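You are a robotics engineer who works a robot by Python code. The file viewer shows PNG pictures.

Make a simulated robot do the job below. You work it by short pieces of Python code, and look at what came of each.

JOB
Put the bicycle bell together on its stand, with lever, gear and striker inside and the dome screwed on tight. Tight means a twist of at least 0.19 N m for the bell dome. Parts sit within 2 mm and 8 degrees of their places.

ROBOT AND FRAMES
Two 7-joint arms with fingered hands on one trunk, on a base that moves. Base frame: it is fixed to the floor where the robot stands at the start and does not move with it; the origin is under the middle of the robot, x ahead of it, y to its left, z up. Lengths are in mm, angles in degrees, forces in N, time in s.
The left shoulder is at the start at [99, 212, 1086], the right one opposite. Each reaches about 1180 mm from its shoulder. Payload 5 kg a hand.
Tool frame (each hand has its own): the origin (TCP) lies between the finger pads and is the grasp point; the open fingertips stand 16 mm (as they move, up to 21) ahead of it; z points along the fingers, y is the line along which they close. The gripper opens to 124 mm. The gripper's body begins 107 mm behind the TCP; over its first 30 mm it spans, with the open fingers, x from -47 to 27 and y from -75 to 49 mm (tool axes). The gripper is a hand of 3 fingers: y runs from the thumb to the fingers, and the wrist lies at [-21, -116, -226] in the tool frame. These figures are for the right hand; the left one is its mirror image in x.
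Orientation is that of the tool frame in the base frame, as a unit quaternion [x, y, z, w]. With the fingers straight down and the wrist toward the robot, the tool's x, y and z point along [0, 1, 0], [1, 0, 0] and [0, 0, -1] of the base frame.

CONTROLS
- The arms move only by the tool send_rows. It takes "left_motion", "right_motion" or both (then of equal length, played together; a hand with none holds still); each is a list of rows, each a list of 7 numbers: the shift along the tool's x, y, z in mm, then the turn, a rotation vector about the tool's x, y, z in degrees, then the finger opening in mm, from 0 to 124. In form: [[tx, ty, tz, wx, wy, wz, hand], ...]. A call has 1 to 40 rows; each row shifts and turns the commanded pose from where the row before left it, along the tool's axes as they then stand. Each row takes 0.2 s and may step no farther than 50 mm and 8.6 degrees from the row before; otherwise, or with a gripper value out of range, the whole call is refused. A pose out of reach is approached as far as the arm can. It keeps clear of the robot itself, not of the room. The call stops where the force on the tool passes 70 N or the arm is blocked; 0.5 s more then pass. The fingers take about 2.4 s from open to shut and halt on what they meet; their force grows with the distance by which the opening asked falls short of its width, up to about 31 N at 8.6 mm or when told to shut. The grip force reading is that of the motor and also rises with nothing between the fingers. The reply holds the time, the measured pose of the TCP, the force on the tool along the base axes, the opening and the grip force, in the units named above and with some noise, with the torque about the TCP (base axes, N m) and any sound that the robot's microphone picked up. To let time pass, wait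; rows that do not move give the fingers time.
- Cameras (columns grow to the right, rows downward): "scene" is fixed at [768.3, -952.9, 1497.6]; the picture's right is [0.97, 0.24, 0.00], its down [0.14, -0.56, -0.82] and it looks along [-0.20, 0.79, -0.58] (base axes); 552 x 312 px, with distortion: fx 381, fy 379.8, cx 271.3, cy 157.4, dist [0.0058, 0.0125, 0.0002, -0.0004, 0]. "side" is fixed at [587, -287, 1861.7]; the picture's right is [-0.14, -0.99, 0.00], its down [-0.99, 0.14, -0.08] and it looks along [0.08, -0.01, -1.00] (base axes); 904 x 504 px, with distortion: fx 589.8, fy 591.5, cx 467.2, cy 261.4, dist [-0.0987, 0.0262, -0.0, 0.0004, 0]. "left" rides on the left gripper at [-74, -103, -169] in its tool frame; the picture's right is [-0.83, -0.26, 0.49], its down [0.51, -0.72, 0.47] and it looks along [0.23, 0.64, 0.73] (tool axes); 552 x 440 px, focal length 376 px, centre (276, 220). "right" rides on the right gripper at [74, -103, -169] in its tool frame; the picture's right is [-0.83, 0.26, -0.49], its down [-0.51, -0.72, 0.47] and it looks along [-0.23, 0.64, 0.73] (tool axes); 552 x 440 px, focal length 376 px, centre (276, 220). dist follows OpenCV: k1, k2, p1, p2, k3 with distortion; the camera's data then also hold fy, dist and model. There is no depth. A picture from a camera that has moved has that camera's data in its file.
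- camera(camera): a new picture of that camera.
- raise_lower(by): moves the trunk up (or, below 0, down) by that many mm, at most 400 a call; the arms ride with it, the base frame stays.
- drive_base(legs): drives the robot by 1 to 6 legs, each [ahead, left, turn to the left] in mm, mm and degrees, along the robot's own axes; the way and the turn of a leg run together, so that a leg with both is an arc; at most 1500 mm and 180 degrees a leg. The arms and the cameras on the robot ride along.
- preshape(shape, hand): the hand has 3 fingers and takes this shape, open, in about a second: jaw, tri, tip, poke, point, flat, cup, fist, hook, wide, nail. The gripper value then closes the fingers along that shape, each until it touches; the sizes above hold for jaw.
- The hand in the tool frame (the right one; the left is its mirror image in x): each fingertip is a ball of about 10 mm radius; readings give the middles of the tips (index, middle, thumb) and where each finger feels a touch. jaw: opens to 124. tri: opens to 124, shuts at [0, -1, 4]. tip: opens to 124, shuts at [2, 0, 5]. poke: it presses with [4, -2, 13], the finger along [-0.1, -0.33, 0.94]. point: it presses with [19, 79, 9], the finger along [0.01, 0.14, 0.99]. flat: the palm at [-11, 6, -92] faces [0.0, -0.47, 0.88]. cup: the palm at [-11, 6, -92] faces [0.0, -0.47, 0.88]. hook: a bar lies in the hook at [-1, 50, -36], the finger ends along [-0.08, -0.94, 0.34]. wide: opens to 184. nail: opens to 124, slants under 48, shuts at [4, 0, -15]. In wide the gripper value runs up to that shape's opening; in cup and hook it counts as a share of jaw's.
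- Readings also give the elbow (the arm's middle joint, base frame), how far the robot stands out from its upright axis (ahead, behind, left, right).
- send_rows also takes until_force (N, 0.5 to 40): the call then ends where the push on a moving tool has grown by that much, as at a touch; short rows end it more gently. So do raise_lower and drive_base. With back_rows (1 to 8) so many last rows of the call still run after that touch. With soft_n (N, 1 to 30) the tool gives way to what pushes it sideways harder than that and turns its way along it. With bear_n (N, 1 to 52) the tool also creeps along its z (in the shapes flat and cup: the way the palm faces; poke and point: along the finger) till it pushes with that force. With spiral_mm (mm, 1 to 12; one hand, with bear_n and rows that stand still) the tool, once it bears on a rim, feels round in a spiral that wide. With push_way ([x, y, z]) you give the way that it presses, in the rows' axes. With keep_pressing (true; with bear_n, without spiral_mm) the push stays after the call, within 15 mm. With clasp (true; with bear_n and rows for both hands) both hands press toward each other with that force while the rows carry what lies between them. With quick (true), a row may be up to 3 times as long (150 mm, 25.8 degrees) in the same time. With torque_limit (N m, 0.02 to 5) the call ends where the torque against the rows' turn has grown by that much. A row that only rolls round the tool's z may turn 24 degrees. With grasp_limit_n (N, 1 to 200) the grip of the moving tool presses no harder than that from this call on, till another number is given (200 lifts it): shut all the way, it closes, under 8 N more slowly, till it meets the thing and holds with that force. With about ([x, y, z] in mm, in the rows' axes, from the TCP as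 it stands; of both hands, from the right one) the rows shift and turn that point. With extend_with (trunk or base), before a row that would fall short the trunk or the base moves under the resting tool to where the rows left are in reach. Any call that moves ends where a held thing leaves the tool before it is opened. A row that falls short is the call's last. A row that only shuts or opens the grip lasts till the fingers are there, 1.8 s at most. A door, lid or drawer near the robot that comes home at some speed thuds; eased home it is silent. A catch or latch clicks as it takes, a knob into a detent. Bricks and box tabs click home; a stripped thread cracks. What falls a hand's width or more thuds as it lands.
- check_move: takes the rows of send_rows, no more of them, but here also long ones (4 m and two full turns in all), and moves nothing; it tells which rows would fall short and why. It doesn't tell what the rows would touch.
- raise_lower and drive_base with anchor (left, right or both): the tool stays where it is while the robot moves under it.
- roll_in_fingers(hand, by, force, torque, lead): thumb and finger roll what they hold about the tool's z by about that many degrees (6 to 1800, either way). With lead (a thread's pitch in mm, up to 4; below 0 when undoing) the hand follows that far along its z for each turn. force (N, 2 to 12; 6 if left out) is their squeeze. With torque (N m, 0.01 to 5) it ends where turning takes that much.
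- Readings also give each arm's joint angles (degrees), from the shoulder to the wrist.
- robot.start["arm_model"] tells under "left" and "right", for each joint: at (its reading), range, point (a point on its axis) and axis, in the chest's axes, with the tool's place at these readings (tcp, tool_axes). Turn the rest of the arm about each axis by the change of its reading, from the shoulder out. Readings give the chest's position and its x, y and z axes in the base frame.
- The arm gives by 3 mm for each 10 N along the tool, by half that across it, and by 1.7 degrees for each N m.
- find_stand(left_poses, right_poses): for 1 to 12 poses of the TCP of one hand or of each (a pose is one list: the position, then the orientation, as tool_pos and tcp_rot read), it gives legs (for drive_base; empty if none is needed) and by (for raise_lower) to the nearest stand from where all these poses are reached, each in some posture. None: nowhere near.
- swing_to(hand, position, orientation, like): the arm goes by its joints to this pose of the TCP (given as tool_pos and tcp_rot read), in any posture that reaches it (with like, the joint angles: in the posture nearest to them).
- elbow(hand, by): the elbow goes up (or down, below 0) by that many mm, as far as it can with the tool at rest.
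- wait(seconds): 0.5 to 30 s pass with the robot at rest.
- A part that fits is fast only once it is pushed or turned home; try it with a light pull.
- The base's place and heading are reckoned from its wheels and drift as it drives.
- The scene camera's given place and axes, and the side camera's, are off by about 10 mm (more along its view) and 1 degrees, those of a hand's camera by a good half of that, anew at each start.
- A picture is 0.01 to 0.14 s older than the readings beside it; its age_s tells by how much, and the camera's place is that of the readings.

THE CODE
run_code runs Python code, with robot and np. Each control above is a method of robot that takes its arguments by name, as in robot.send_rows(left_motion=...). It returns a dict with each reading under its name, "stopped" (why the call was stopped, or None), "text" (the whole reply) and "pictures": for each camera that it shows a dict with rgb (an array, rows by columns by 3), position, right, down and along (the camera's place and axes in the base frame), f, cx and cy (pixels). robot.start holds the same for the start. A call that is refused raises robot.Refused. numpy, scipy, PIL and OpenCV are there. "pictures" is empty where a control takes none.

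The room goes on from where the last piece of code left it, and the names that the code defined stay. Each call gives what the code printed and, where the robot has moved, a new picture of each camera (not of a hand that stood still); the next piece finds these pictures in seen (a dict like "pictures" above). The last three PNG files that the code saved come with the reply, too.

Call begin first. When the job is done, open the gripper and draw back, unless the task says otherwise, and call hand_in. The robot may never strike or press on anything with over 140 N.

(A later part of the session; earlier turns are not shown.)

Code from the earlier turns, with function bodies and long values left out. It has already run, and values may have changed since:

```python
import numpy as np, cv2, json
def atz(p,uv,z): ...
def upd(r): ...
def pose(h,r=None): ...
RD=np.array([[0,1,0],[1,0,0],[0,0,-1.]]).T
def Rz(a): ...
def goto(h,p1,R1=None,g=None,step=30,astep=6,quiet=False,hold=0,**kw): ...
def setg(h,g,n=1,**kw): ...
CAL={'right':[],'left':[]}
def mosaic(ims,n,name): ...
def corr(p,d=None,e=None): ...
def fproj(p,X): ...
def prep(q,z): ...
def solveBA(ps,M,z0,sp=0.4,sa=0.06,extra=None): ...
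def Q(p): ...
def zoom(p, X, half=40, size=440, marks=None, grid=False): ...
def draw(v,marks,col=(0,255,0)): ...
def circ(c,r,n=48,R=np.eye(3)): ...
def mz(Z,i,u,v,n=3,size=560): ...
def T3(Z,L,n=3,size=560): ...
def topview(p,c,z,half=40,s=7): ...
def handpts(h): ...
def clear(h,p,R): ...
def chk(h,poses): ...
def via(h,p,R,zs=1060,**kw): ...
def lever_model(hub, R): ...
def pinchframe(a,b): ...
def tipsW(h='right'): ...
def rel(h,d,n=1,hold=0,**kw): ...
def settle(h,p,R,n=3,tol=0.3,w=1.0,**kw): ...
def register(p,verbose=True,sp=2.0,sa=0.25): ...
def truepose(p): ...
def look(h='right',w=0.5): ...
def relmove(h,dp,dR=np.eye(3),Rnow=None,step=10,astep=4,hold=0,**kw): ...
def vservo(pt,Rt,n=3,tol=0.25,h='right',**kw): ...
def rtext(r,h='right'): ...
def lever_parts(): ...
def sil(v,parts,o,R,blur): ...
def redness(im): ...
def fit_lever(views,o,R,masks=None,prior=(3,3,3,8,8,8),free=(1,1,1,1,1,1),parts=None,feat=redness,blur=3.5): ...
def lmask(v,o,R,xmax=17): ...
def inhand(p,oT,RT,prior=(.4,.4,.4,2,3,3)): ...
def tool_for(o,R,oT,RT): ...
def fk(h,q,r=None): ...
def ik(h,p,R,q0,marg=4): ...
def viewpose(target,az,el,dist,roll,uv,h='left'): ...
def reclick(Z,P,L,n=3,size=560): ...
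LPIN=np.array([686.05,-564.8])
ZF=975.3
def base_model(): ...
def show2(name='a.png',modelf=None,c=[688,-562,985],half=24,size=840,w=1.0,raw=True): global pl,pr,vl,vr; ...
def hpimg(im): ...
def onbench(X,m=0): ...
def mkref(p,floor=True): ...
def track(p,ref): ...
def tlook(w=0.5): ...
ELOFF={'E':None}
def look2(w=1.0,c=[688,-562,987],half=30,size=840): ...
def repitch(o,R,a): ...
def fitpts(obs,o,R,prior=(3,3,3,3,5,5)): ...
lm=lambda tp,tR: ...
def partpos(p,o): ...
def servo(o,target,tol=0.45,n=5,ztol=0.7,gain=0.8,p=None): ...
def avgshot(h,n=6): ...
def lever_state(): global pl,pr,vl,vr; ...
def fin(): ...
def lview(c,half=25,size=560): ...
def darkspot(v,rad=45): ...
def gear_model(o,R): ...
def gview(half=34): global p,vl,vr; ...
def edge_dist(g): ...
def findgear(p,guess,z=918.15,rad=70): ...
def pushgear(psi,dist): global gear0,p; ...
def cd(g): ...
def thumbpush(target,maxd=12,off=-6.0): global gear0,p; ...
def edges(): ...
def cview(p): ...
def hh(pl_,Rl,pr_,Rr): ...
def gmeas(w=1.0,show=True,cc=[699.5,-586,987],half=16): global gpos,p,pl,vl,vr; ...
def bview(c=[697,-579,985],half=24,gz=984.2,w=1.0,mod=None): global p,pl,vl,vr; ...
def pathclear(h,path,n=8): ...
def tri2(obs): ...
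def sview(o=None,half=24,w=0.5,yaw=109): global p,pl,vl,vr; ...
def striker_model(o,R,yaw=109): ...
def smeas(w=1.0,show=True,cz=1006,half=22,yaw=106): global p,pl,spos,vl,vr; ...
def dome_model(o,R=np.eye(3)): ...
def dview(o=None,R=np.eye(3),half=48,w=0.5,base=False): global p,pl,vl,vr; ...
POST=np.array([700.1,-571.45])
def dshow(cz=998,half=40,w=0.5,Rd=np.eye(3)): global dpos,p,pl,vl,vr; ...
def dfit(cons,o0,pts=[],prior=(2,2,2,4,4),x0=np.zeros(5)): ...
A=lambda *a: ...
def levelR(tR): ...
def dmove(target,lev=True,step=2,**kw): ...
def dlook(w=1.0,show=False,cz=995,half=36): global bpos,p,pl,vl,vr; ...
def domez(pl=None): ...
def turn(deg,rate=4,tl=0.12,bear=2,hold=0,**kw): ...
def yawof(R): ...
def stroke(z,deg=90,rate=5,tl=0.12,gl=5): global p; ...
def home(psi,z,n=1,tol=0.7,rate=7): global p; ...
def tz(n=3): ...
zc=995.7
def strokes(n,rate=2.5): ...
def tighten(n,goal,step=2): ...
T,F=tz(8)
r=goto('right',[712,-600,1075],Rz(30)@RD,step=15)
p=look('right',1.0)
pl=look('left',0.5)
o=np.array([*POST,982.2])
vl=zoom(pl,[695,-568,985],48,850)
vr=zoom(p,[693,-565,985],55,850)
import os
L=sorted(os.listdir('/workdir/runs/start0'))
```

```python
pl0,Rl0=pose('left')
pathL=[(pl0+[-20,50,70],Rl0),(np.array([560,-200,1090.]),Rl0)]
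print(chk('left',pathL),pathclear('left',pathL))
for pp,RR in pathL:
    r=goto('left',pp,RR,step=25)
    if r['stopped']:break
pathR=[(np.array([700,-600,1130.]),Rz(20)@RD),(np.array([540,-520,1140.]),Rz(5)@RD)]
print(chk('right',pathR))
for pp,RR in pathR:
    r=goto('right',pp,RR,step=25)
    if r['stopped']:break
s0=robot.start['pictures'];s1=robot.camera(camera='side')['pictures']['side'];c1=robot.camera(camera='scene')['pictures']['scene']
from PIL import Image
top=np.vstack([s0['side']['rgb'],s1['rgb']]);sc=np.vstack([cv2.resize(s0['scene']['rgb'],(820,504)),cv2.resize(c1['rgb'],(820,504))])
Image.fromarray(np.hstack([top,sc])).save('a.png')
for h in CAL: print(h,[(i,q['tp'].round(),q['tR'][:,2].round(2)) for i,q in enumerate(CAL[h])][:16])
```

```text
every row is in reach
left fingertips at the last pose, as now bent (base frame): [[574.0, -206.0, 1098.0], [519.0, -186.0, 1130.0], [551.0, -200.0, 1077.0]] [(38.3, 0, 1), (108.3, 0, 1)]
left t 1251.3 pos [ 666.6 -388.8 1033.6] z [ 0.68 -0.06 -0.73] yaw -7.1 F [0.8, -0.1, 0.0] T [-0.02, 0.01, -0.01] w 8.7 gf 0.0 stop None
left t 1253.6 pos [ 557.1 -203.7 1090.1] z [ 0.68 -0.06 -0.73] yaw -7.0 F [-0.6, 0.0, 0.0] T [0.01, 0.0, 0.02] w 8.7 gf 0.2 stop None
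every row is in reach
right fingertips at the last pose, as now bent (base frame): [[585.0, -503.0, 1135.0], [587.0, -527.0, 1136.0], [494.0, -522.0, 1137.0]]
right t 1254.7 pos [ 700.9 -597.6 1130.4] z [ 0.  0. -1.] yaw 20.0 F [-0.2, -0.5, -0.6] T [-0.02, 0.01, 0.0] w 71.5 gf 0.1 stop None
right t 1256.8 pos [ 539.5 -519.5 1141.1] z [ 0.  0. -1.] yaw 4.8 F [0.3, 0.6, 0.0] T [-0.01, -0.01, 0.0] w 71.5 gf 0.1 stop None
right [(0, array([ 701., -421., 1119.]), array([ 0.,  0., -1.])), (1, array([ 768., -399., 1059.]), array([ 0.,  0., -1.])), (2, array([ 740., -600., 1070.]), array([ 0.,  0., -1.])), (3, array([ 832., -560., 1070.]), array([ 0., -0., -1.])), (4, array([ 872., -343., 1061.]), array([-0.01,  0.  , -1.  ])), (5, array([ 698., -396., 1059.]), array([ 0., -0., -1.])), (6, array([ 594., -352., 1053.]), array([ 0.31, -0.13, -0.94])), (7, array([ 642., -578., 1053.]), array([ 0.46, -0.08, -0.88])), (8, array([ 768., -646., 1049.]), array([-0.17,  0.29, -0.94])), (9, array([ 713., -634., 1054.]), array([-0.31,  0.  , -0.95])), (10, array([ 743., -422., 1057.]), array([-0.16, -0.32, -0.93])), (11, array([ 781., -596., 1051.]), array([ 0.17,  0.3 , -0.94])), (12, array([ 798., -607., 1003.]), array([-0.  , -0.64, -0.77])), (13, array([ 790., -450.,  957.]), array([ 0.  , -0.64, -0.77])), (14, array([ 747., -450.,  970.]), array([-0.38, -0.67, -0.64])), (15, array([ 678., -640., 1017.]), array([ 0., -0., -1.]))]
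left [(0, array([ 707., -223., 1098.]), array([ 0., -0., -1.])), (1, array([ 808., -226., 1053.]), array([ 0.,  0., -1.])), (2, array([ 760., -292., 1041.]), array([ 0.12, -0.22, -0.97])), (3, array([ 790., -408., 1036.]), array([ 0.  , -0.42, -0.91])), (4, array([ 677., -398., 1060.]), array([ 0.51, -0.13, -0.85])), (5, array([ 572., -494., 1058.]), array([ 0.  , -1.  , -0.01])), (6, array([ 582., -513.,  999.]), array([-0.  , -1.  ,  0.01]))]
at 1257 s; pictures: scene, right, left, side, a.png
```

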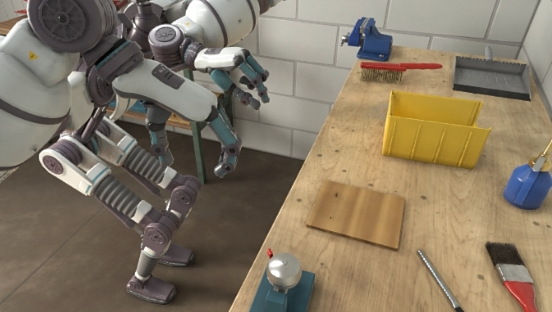

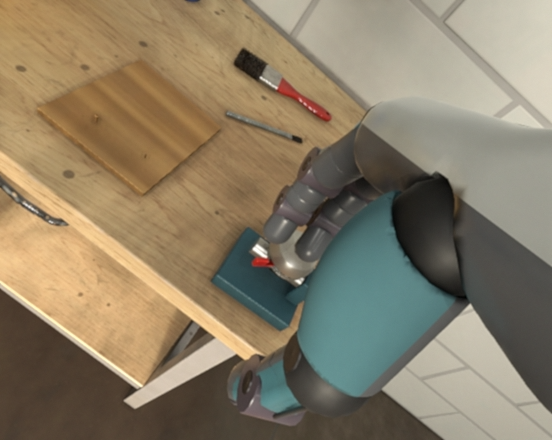

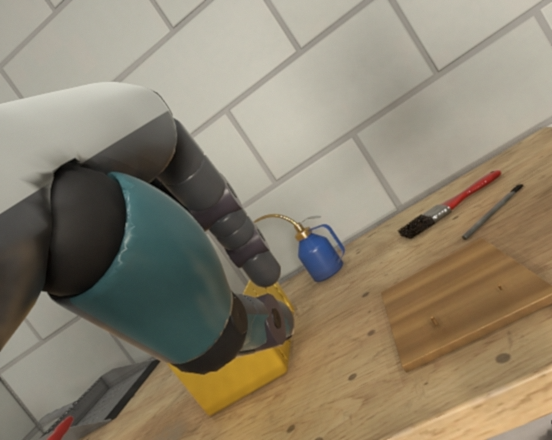

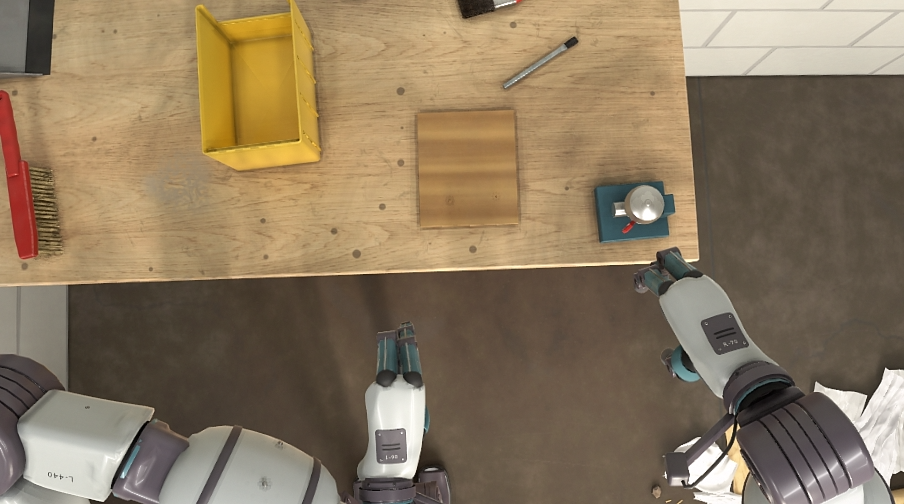

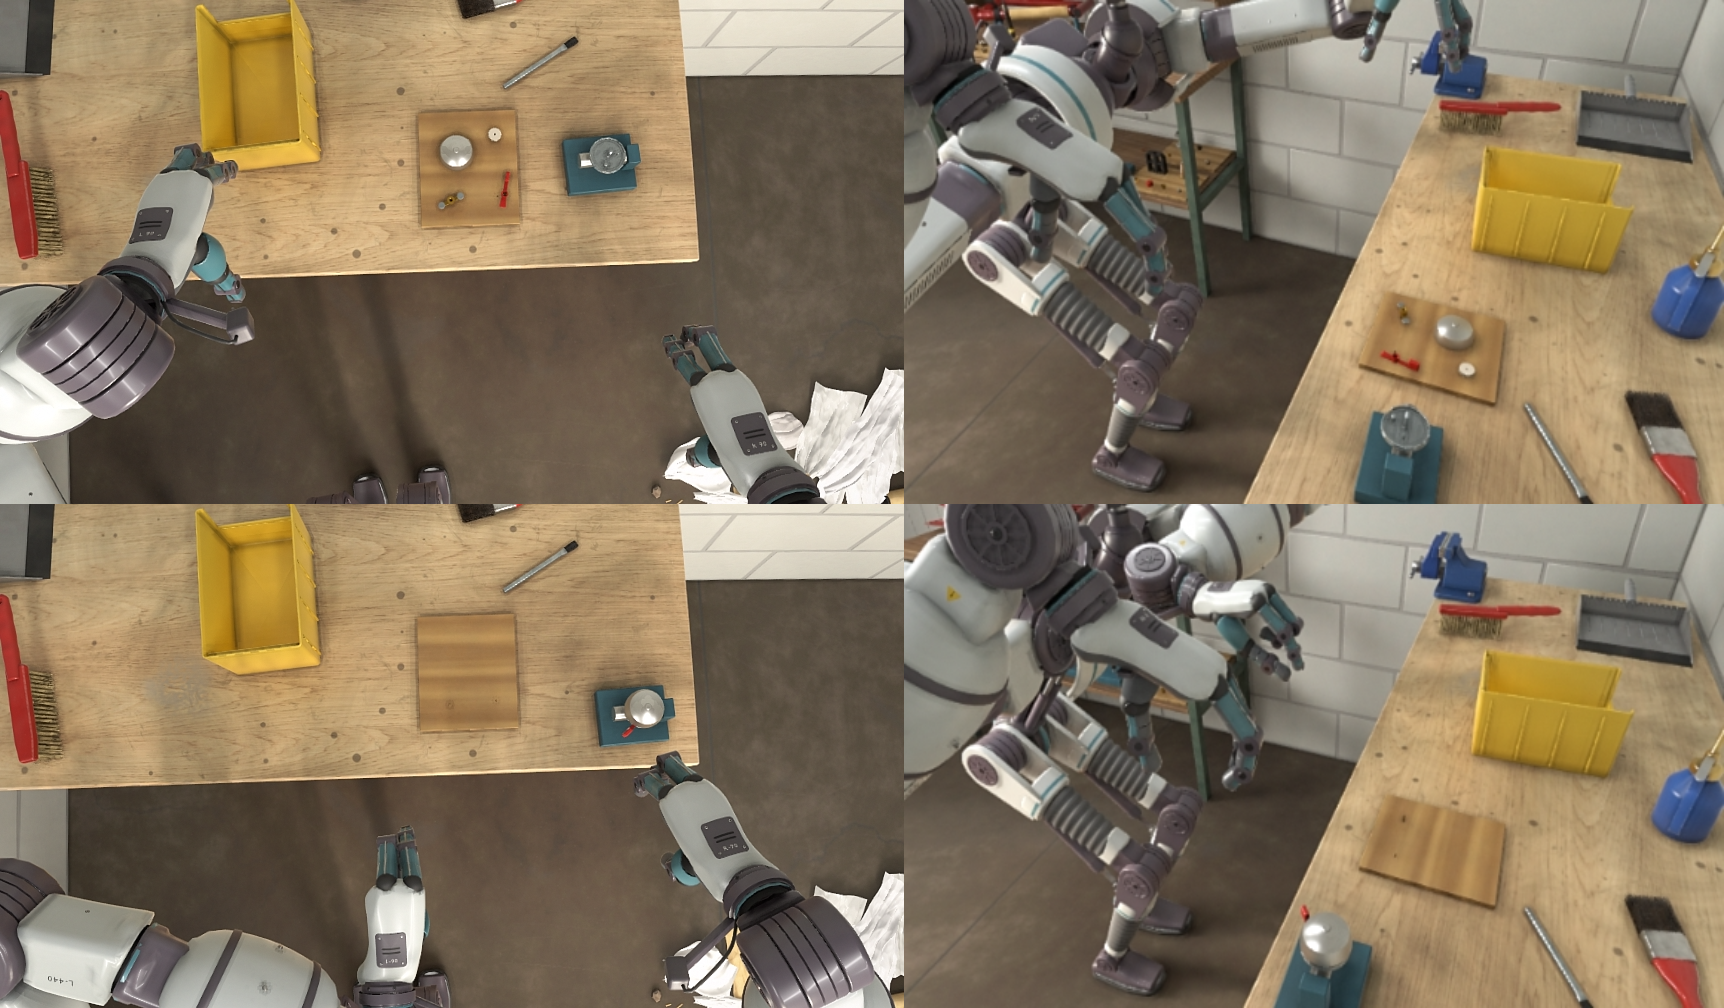

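```python
ims=[]
P0=np.array([*(POST+[85,40]),990]);P1=np.array([*POST,990])
for i in range(10,16):
    q=CAL['right'][i];im=q['rgb'].copy()
    try:
        for X,col in((P0,(255,0,0)),(P1,(0,255,0))):
            uv=fproj(corr(q),X)[0];cv2.circle(im,(int(uv[0]),int(uv[1])),7,col,2)
    except Exception as e:print(e)
    cv2.putText(im,str(i),(10,30),0,1,(255,255,0),2);ims.append(im);print(i,q['tp'],q['tR'][:,2],q['w'],q['tips'])
mosaic(ims,3,'a.png')
# turn of the stand's foot plate between the start and now, from the fixed side camera
def plate(im,box):
    x0,y0,x1,y1=box;h=cv2.cvtColor(im[y0:y1,x0:x1],cv2.COLOR_RGB2HSV).astype(int)
    m=((h[...,0]>85)&(h[...,0]<110)&(h[...,1]>70)).astype(np.uint8);P=np.argwhere(m)[:,::-1]+[x0,y0]
    W=np.array([atz(Q(s1) if False else SIDE,u,915.) for u in cv2.convexHull(P.astype(np.float32))[:,0]])[:,:2]
    return W
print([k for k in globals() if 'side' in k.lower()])
a=cv2.resize(s0['side']['rgb'][120:210,550:660],None,fx=7,fy=7,interpolation=cv2.INTER_CUBIC);b_=cv2.resize(s1['rgb'][167:257,583:693],None,fx=7,fy=7,interpolation=cv2.INTER_CUBIC)
mosaic([a,b_],2,'b.png')
```

```text
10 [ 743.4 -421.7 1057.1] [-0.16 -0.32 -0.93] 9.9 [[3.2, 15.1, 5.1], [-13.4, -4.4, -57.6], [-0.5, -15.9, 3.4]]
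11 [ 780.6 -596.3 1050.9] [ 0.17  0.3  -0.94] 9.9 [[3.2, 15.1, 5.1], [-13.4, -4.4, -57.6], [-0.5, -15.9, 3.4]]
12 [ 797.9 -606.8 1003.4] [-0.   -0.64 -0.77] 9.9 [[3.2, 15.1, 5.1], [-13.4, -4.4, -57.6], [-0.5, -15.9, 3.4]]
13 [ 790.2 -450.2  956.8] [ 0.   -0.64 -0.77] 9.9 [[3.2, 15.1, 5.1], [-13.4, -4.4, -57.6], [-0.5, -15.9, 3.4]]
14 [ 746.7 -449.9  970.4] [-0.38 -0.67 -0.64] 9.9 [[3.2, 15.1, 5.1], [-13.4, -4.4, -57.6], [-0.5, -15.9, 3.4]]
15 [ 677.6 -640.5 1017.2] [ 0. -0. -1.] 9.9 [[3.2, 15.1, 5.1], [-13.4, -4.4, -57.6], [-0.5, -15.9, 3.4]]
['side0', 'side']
at 1257 s; pictures: a.png, b.png
```

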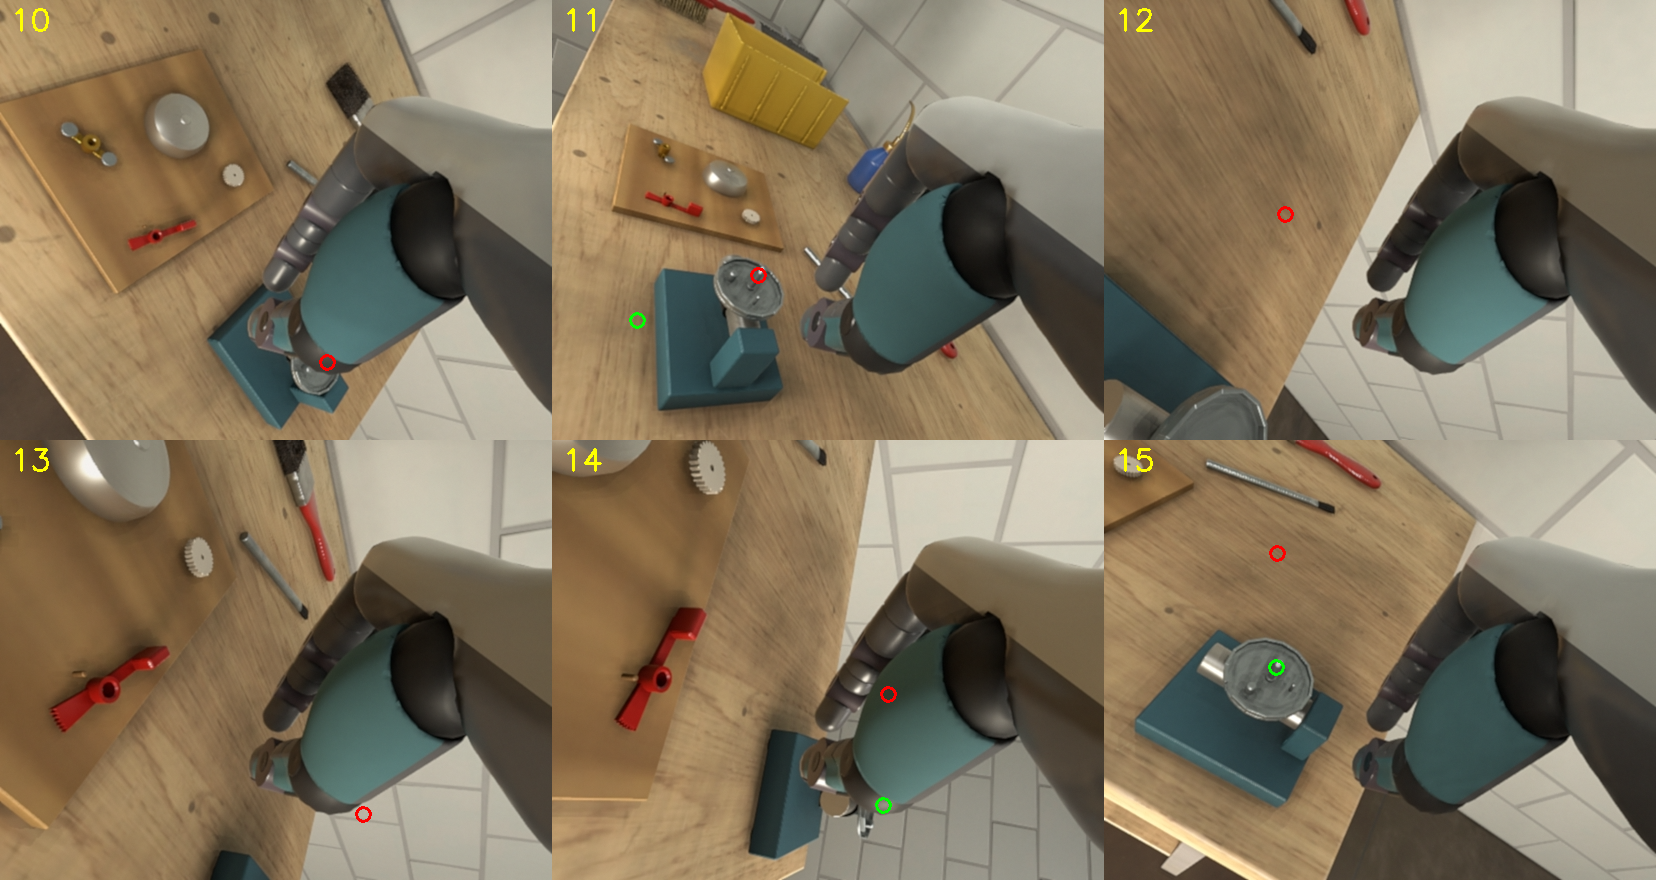

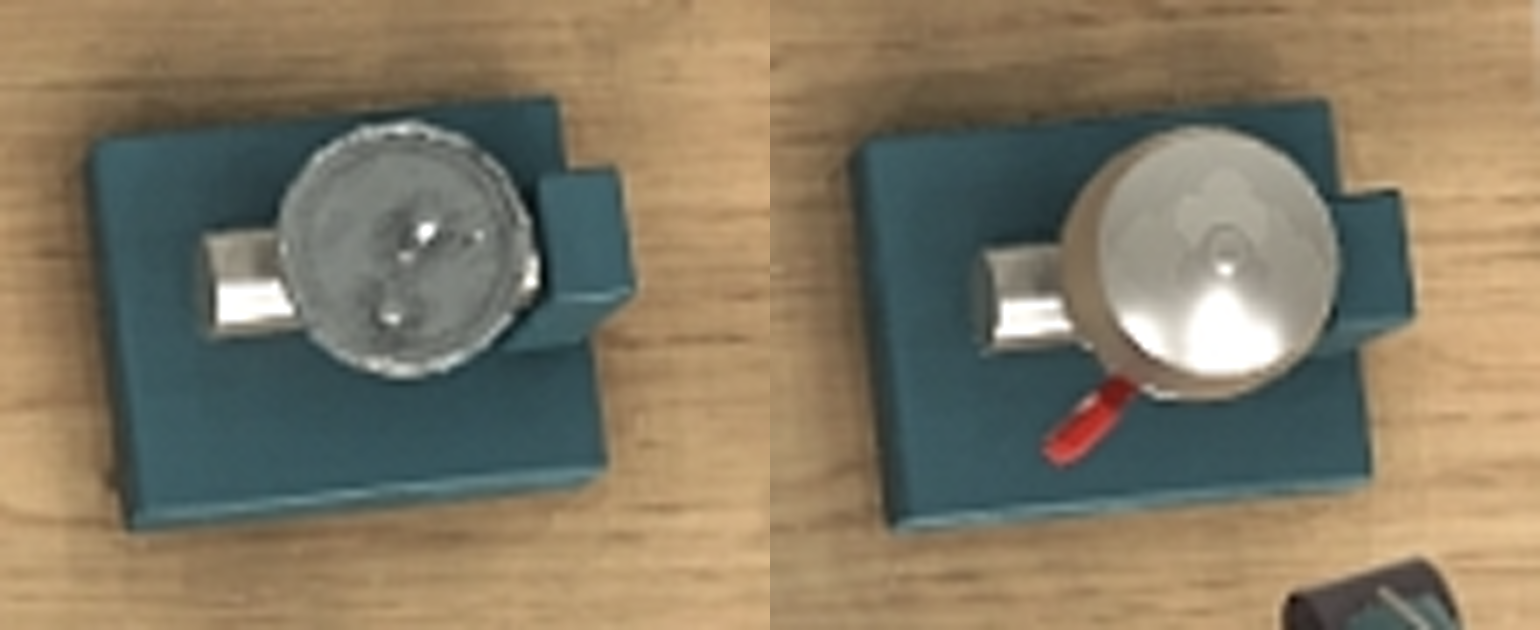

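```python
r=setg('left',80,5);print(r['stopped'])
r=setg('right',100,4);print(r['stopped'])
r=upd(robot.wait(seconds=3));print(r['left_tool_pos'],r['right_tool_pos'],r['left_grip_width'],r['right_grip_width'],'sound' in r['text'])
s2=robot.camera(camera='side')['pictures']['side'];c2=robot.camera(camera='scene')['pictures']['scene']
mosaic([cv2.resize(s2['rgb'][167:257,583:693],(770,630),interpolation=cv2.INTER_CUBIC),cv2.resize(c2['rgb'][231:312,235:334],(770,630),interpolation=cv2.INTER_CUBIC)],2,'a.png')
```

```text
None
None
[556.8, -203.9, 1090.4] [539.7, -519.7, 1140.9] 82.4 98.3 False
at 1264 s; pictures: scene, right, left, side, a.png
```

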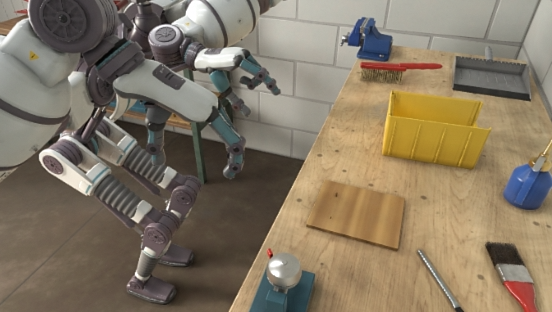

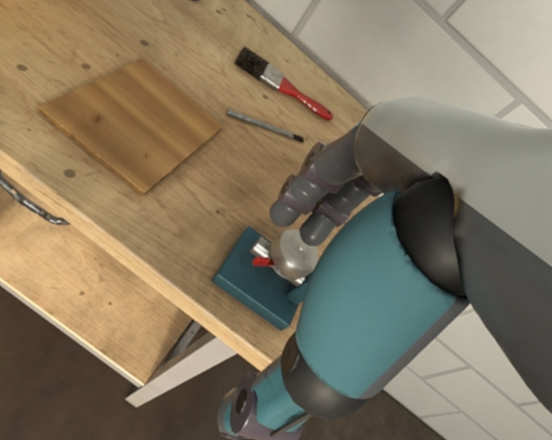

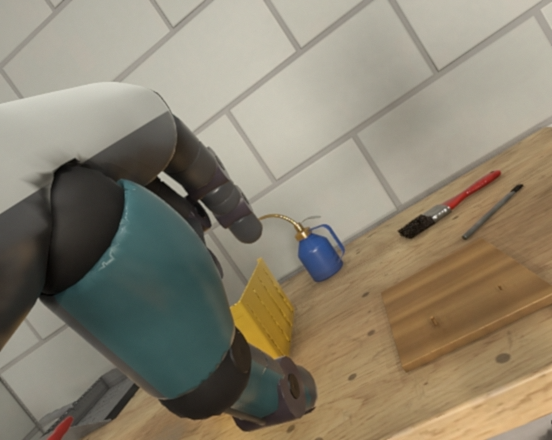

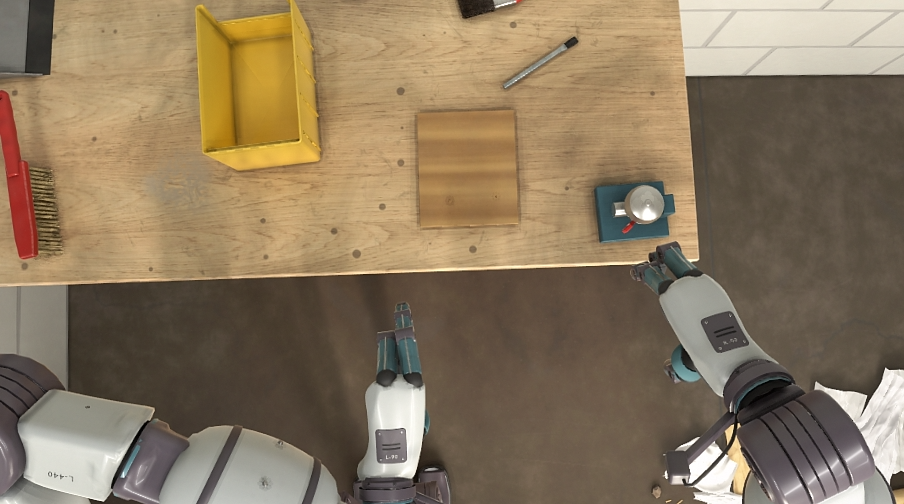

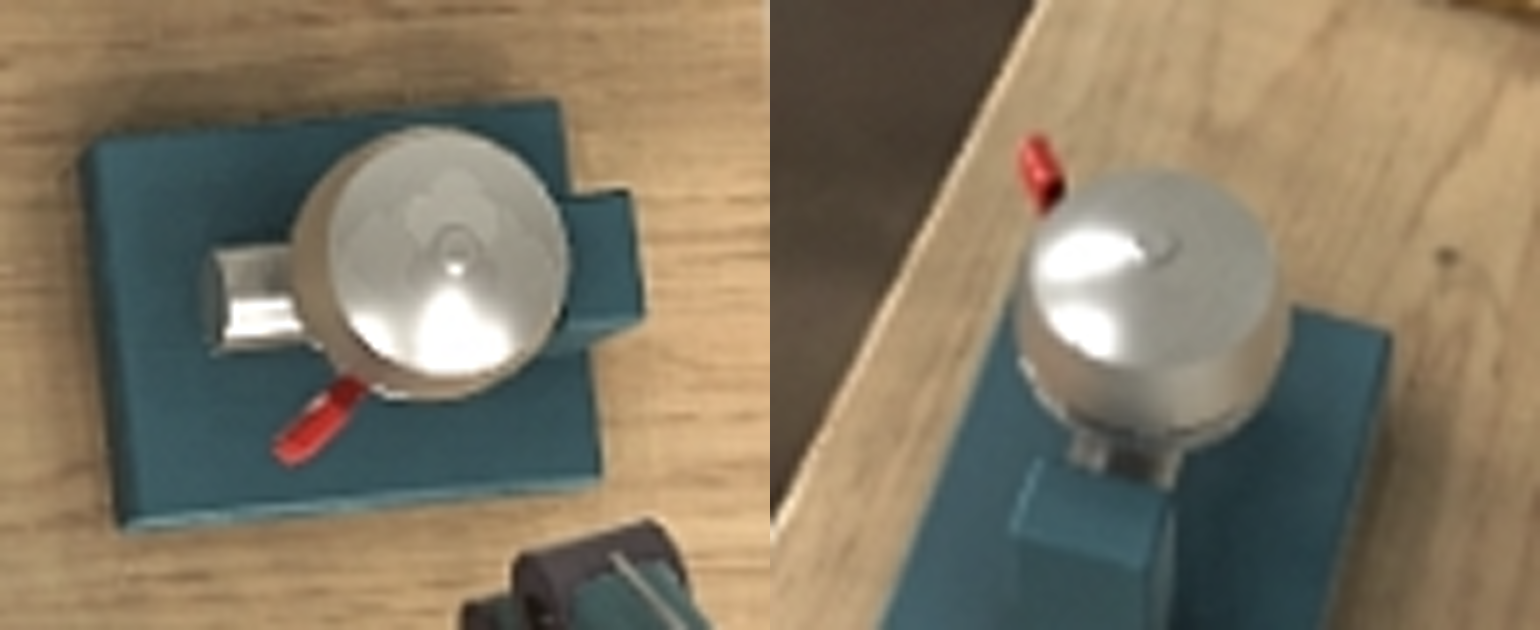

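Request:
hand_in()

```text
Handed in.
```

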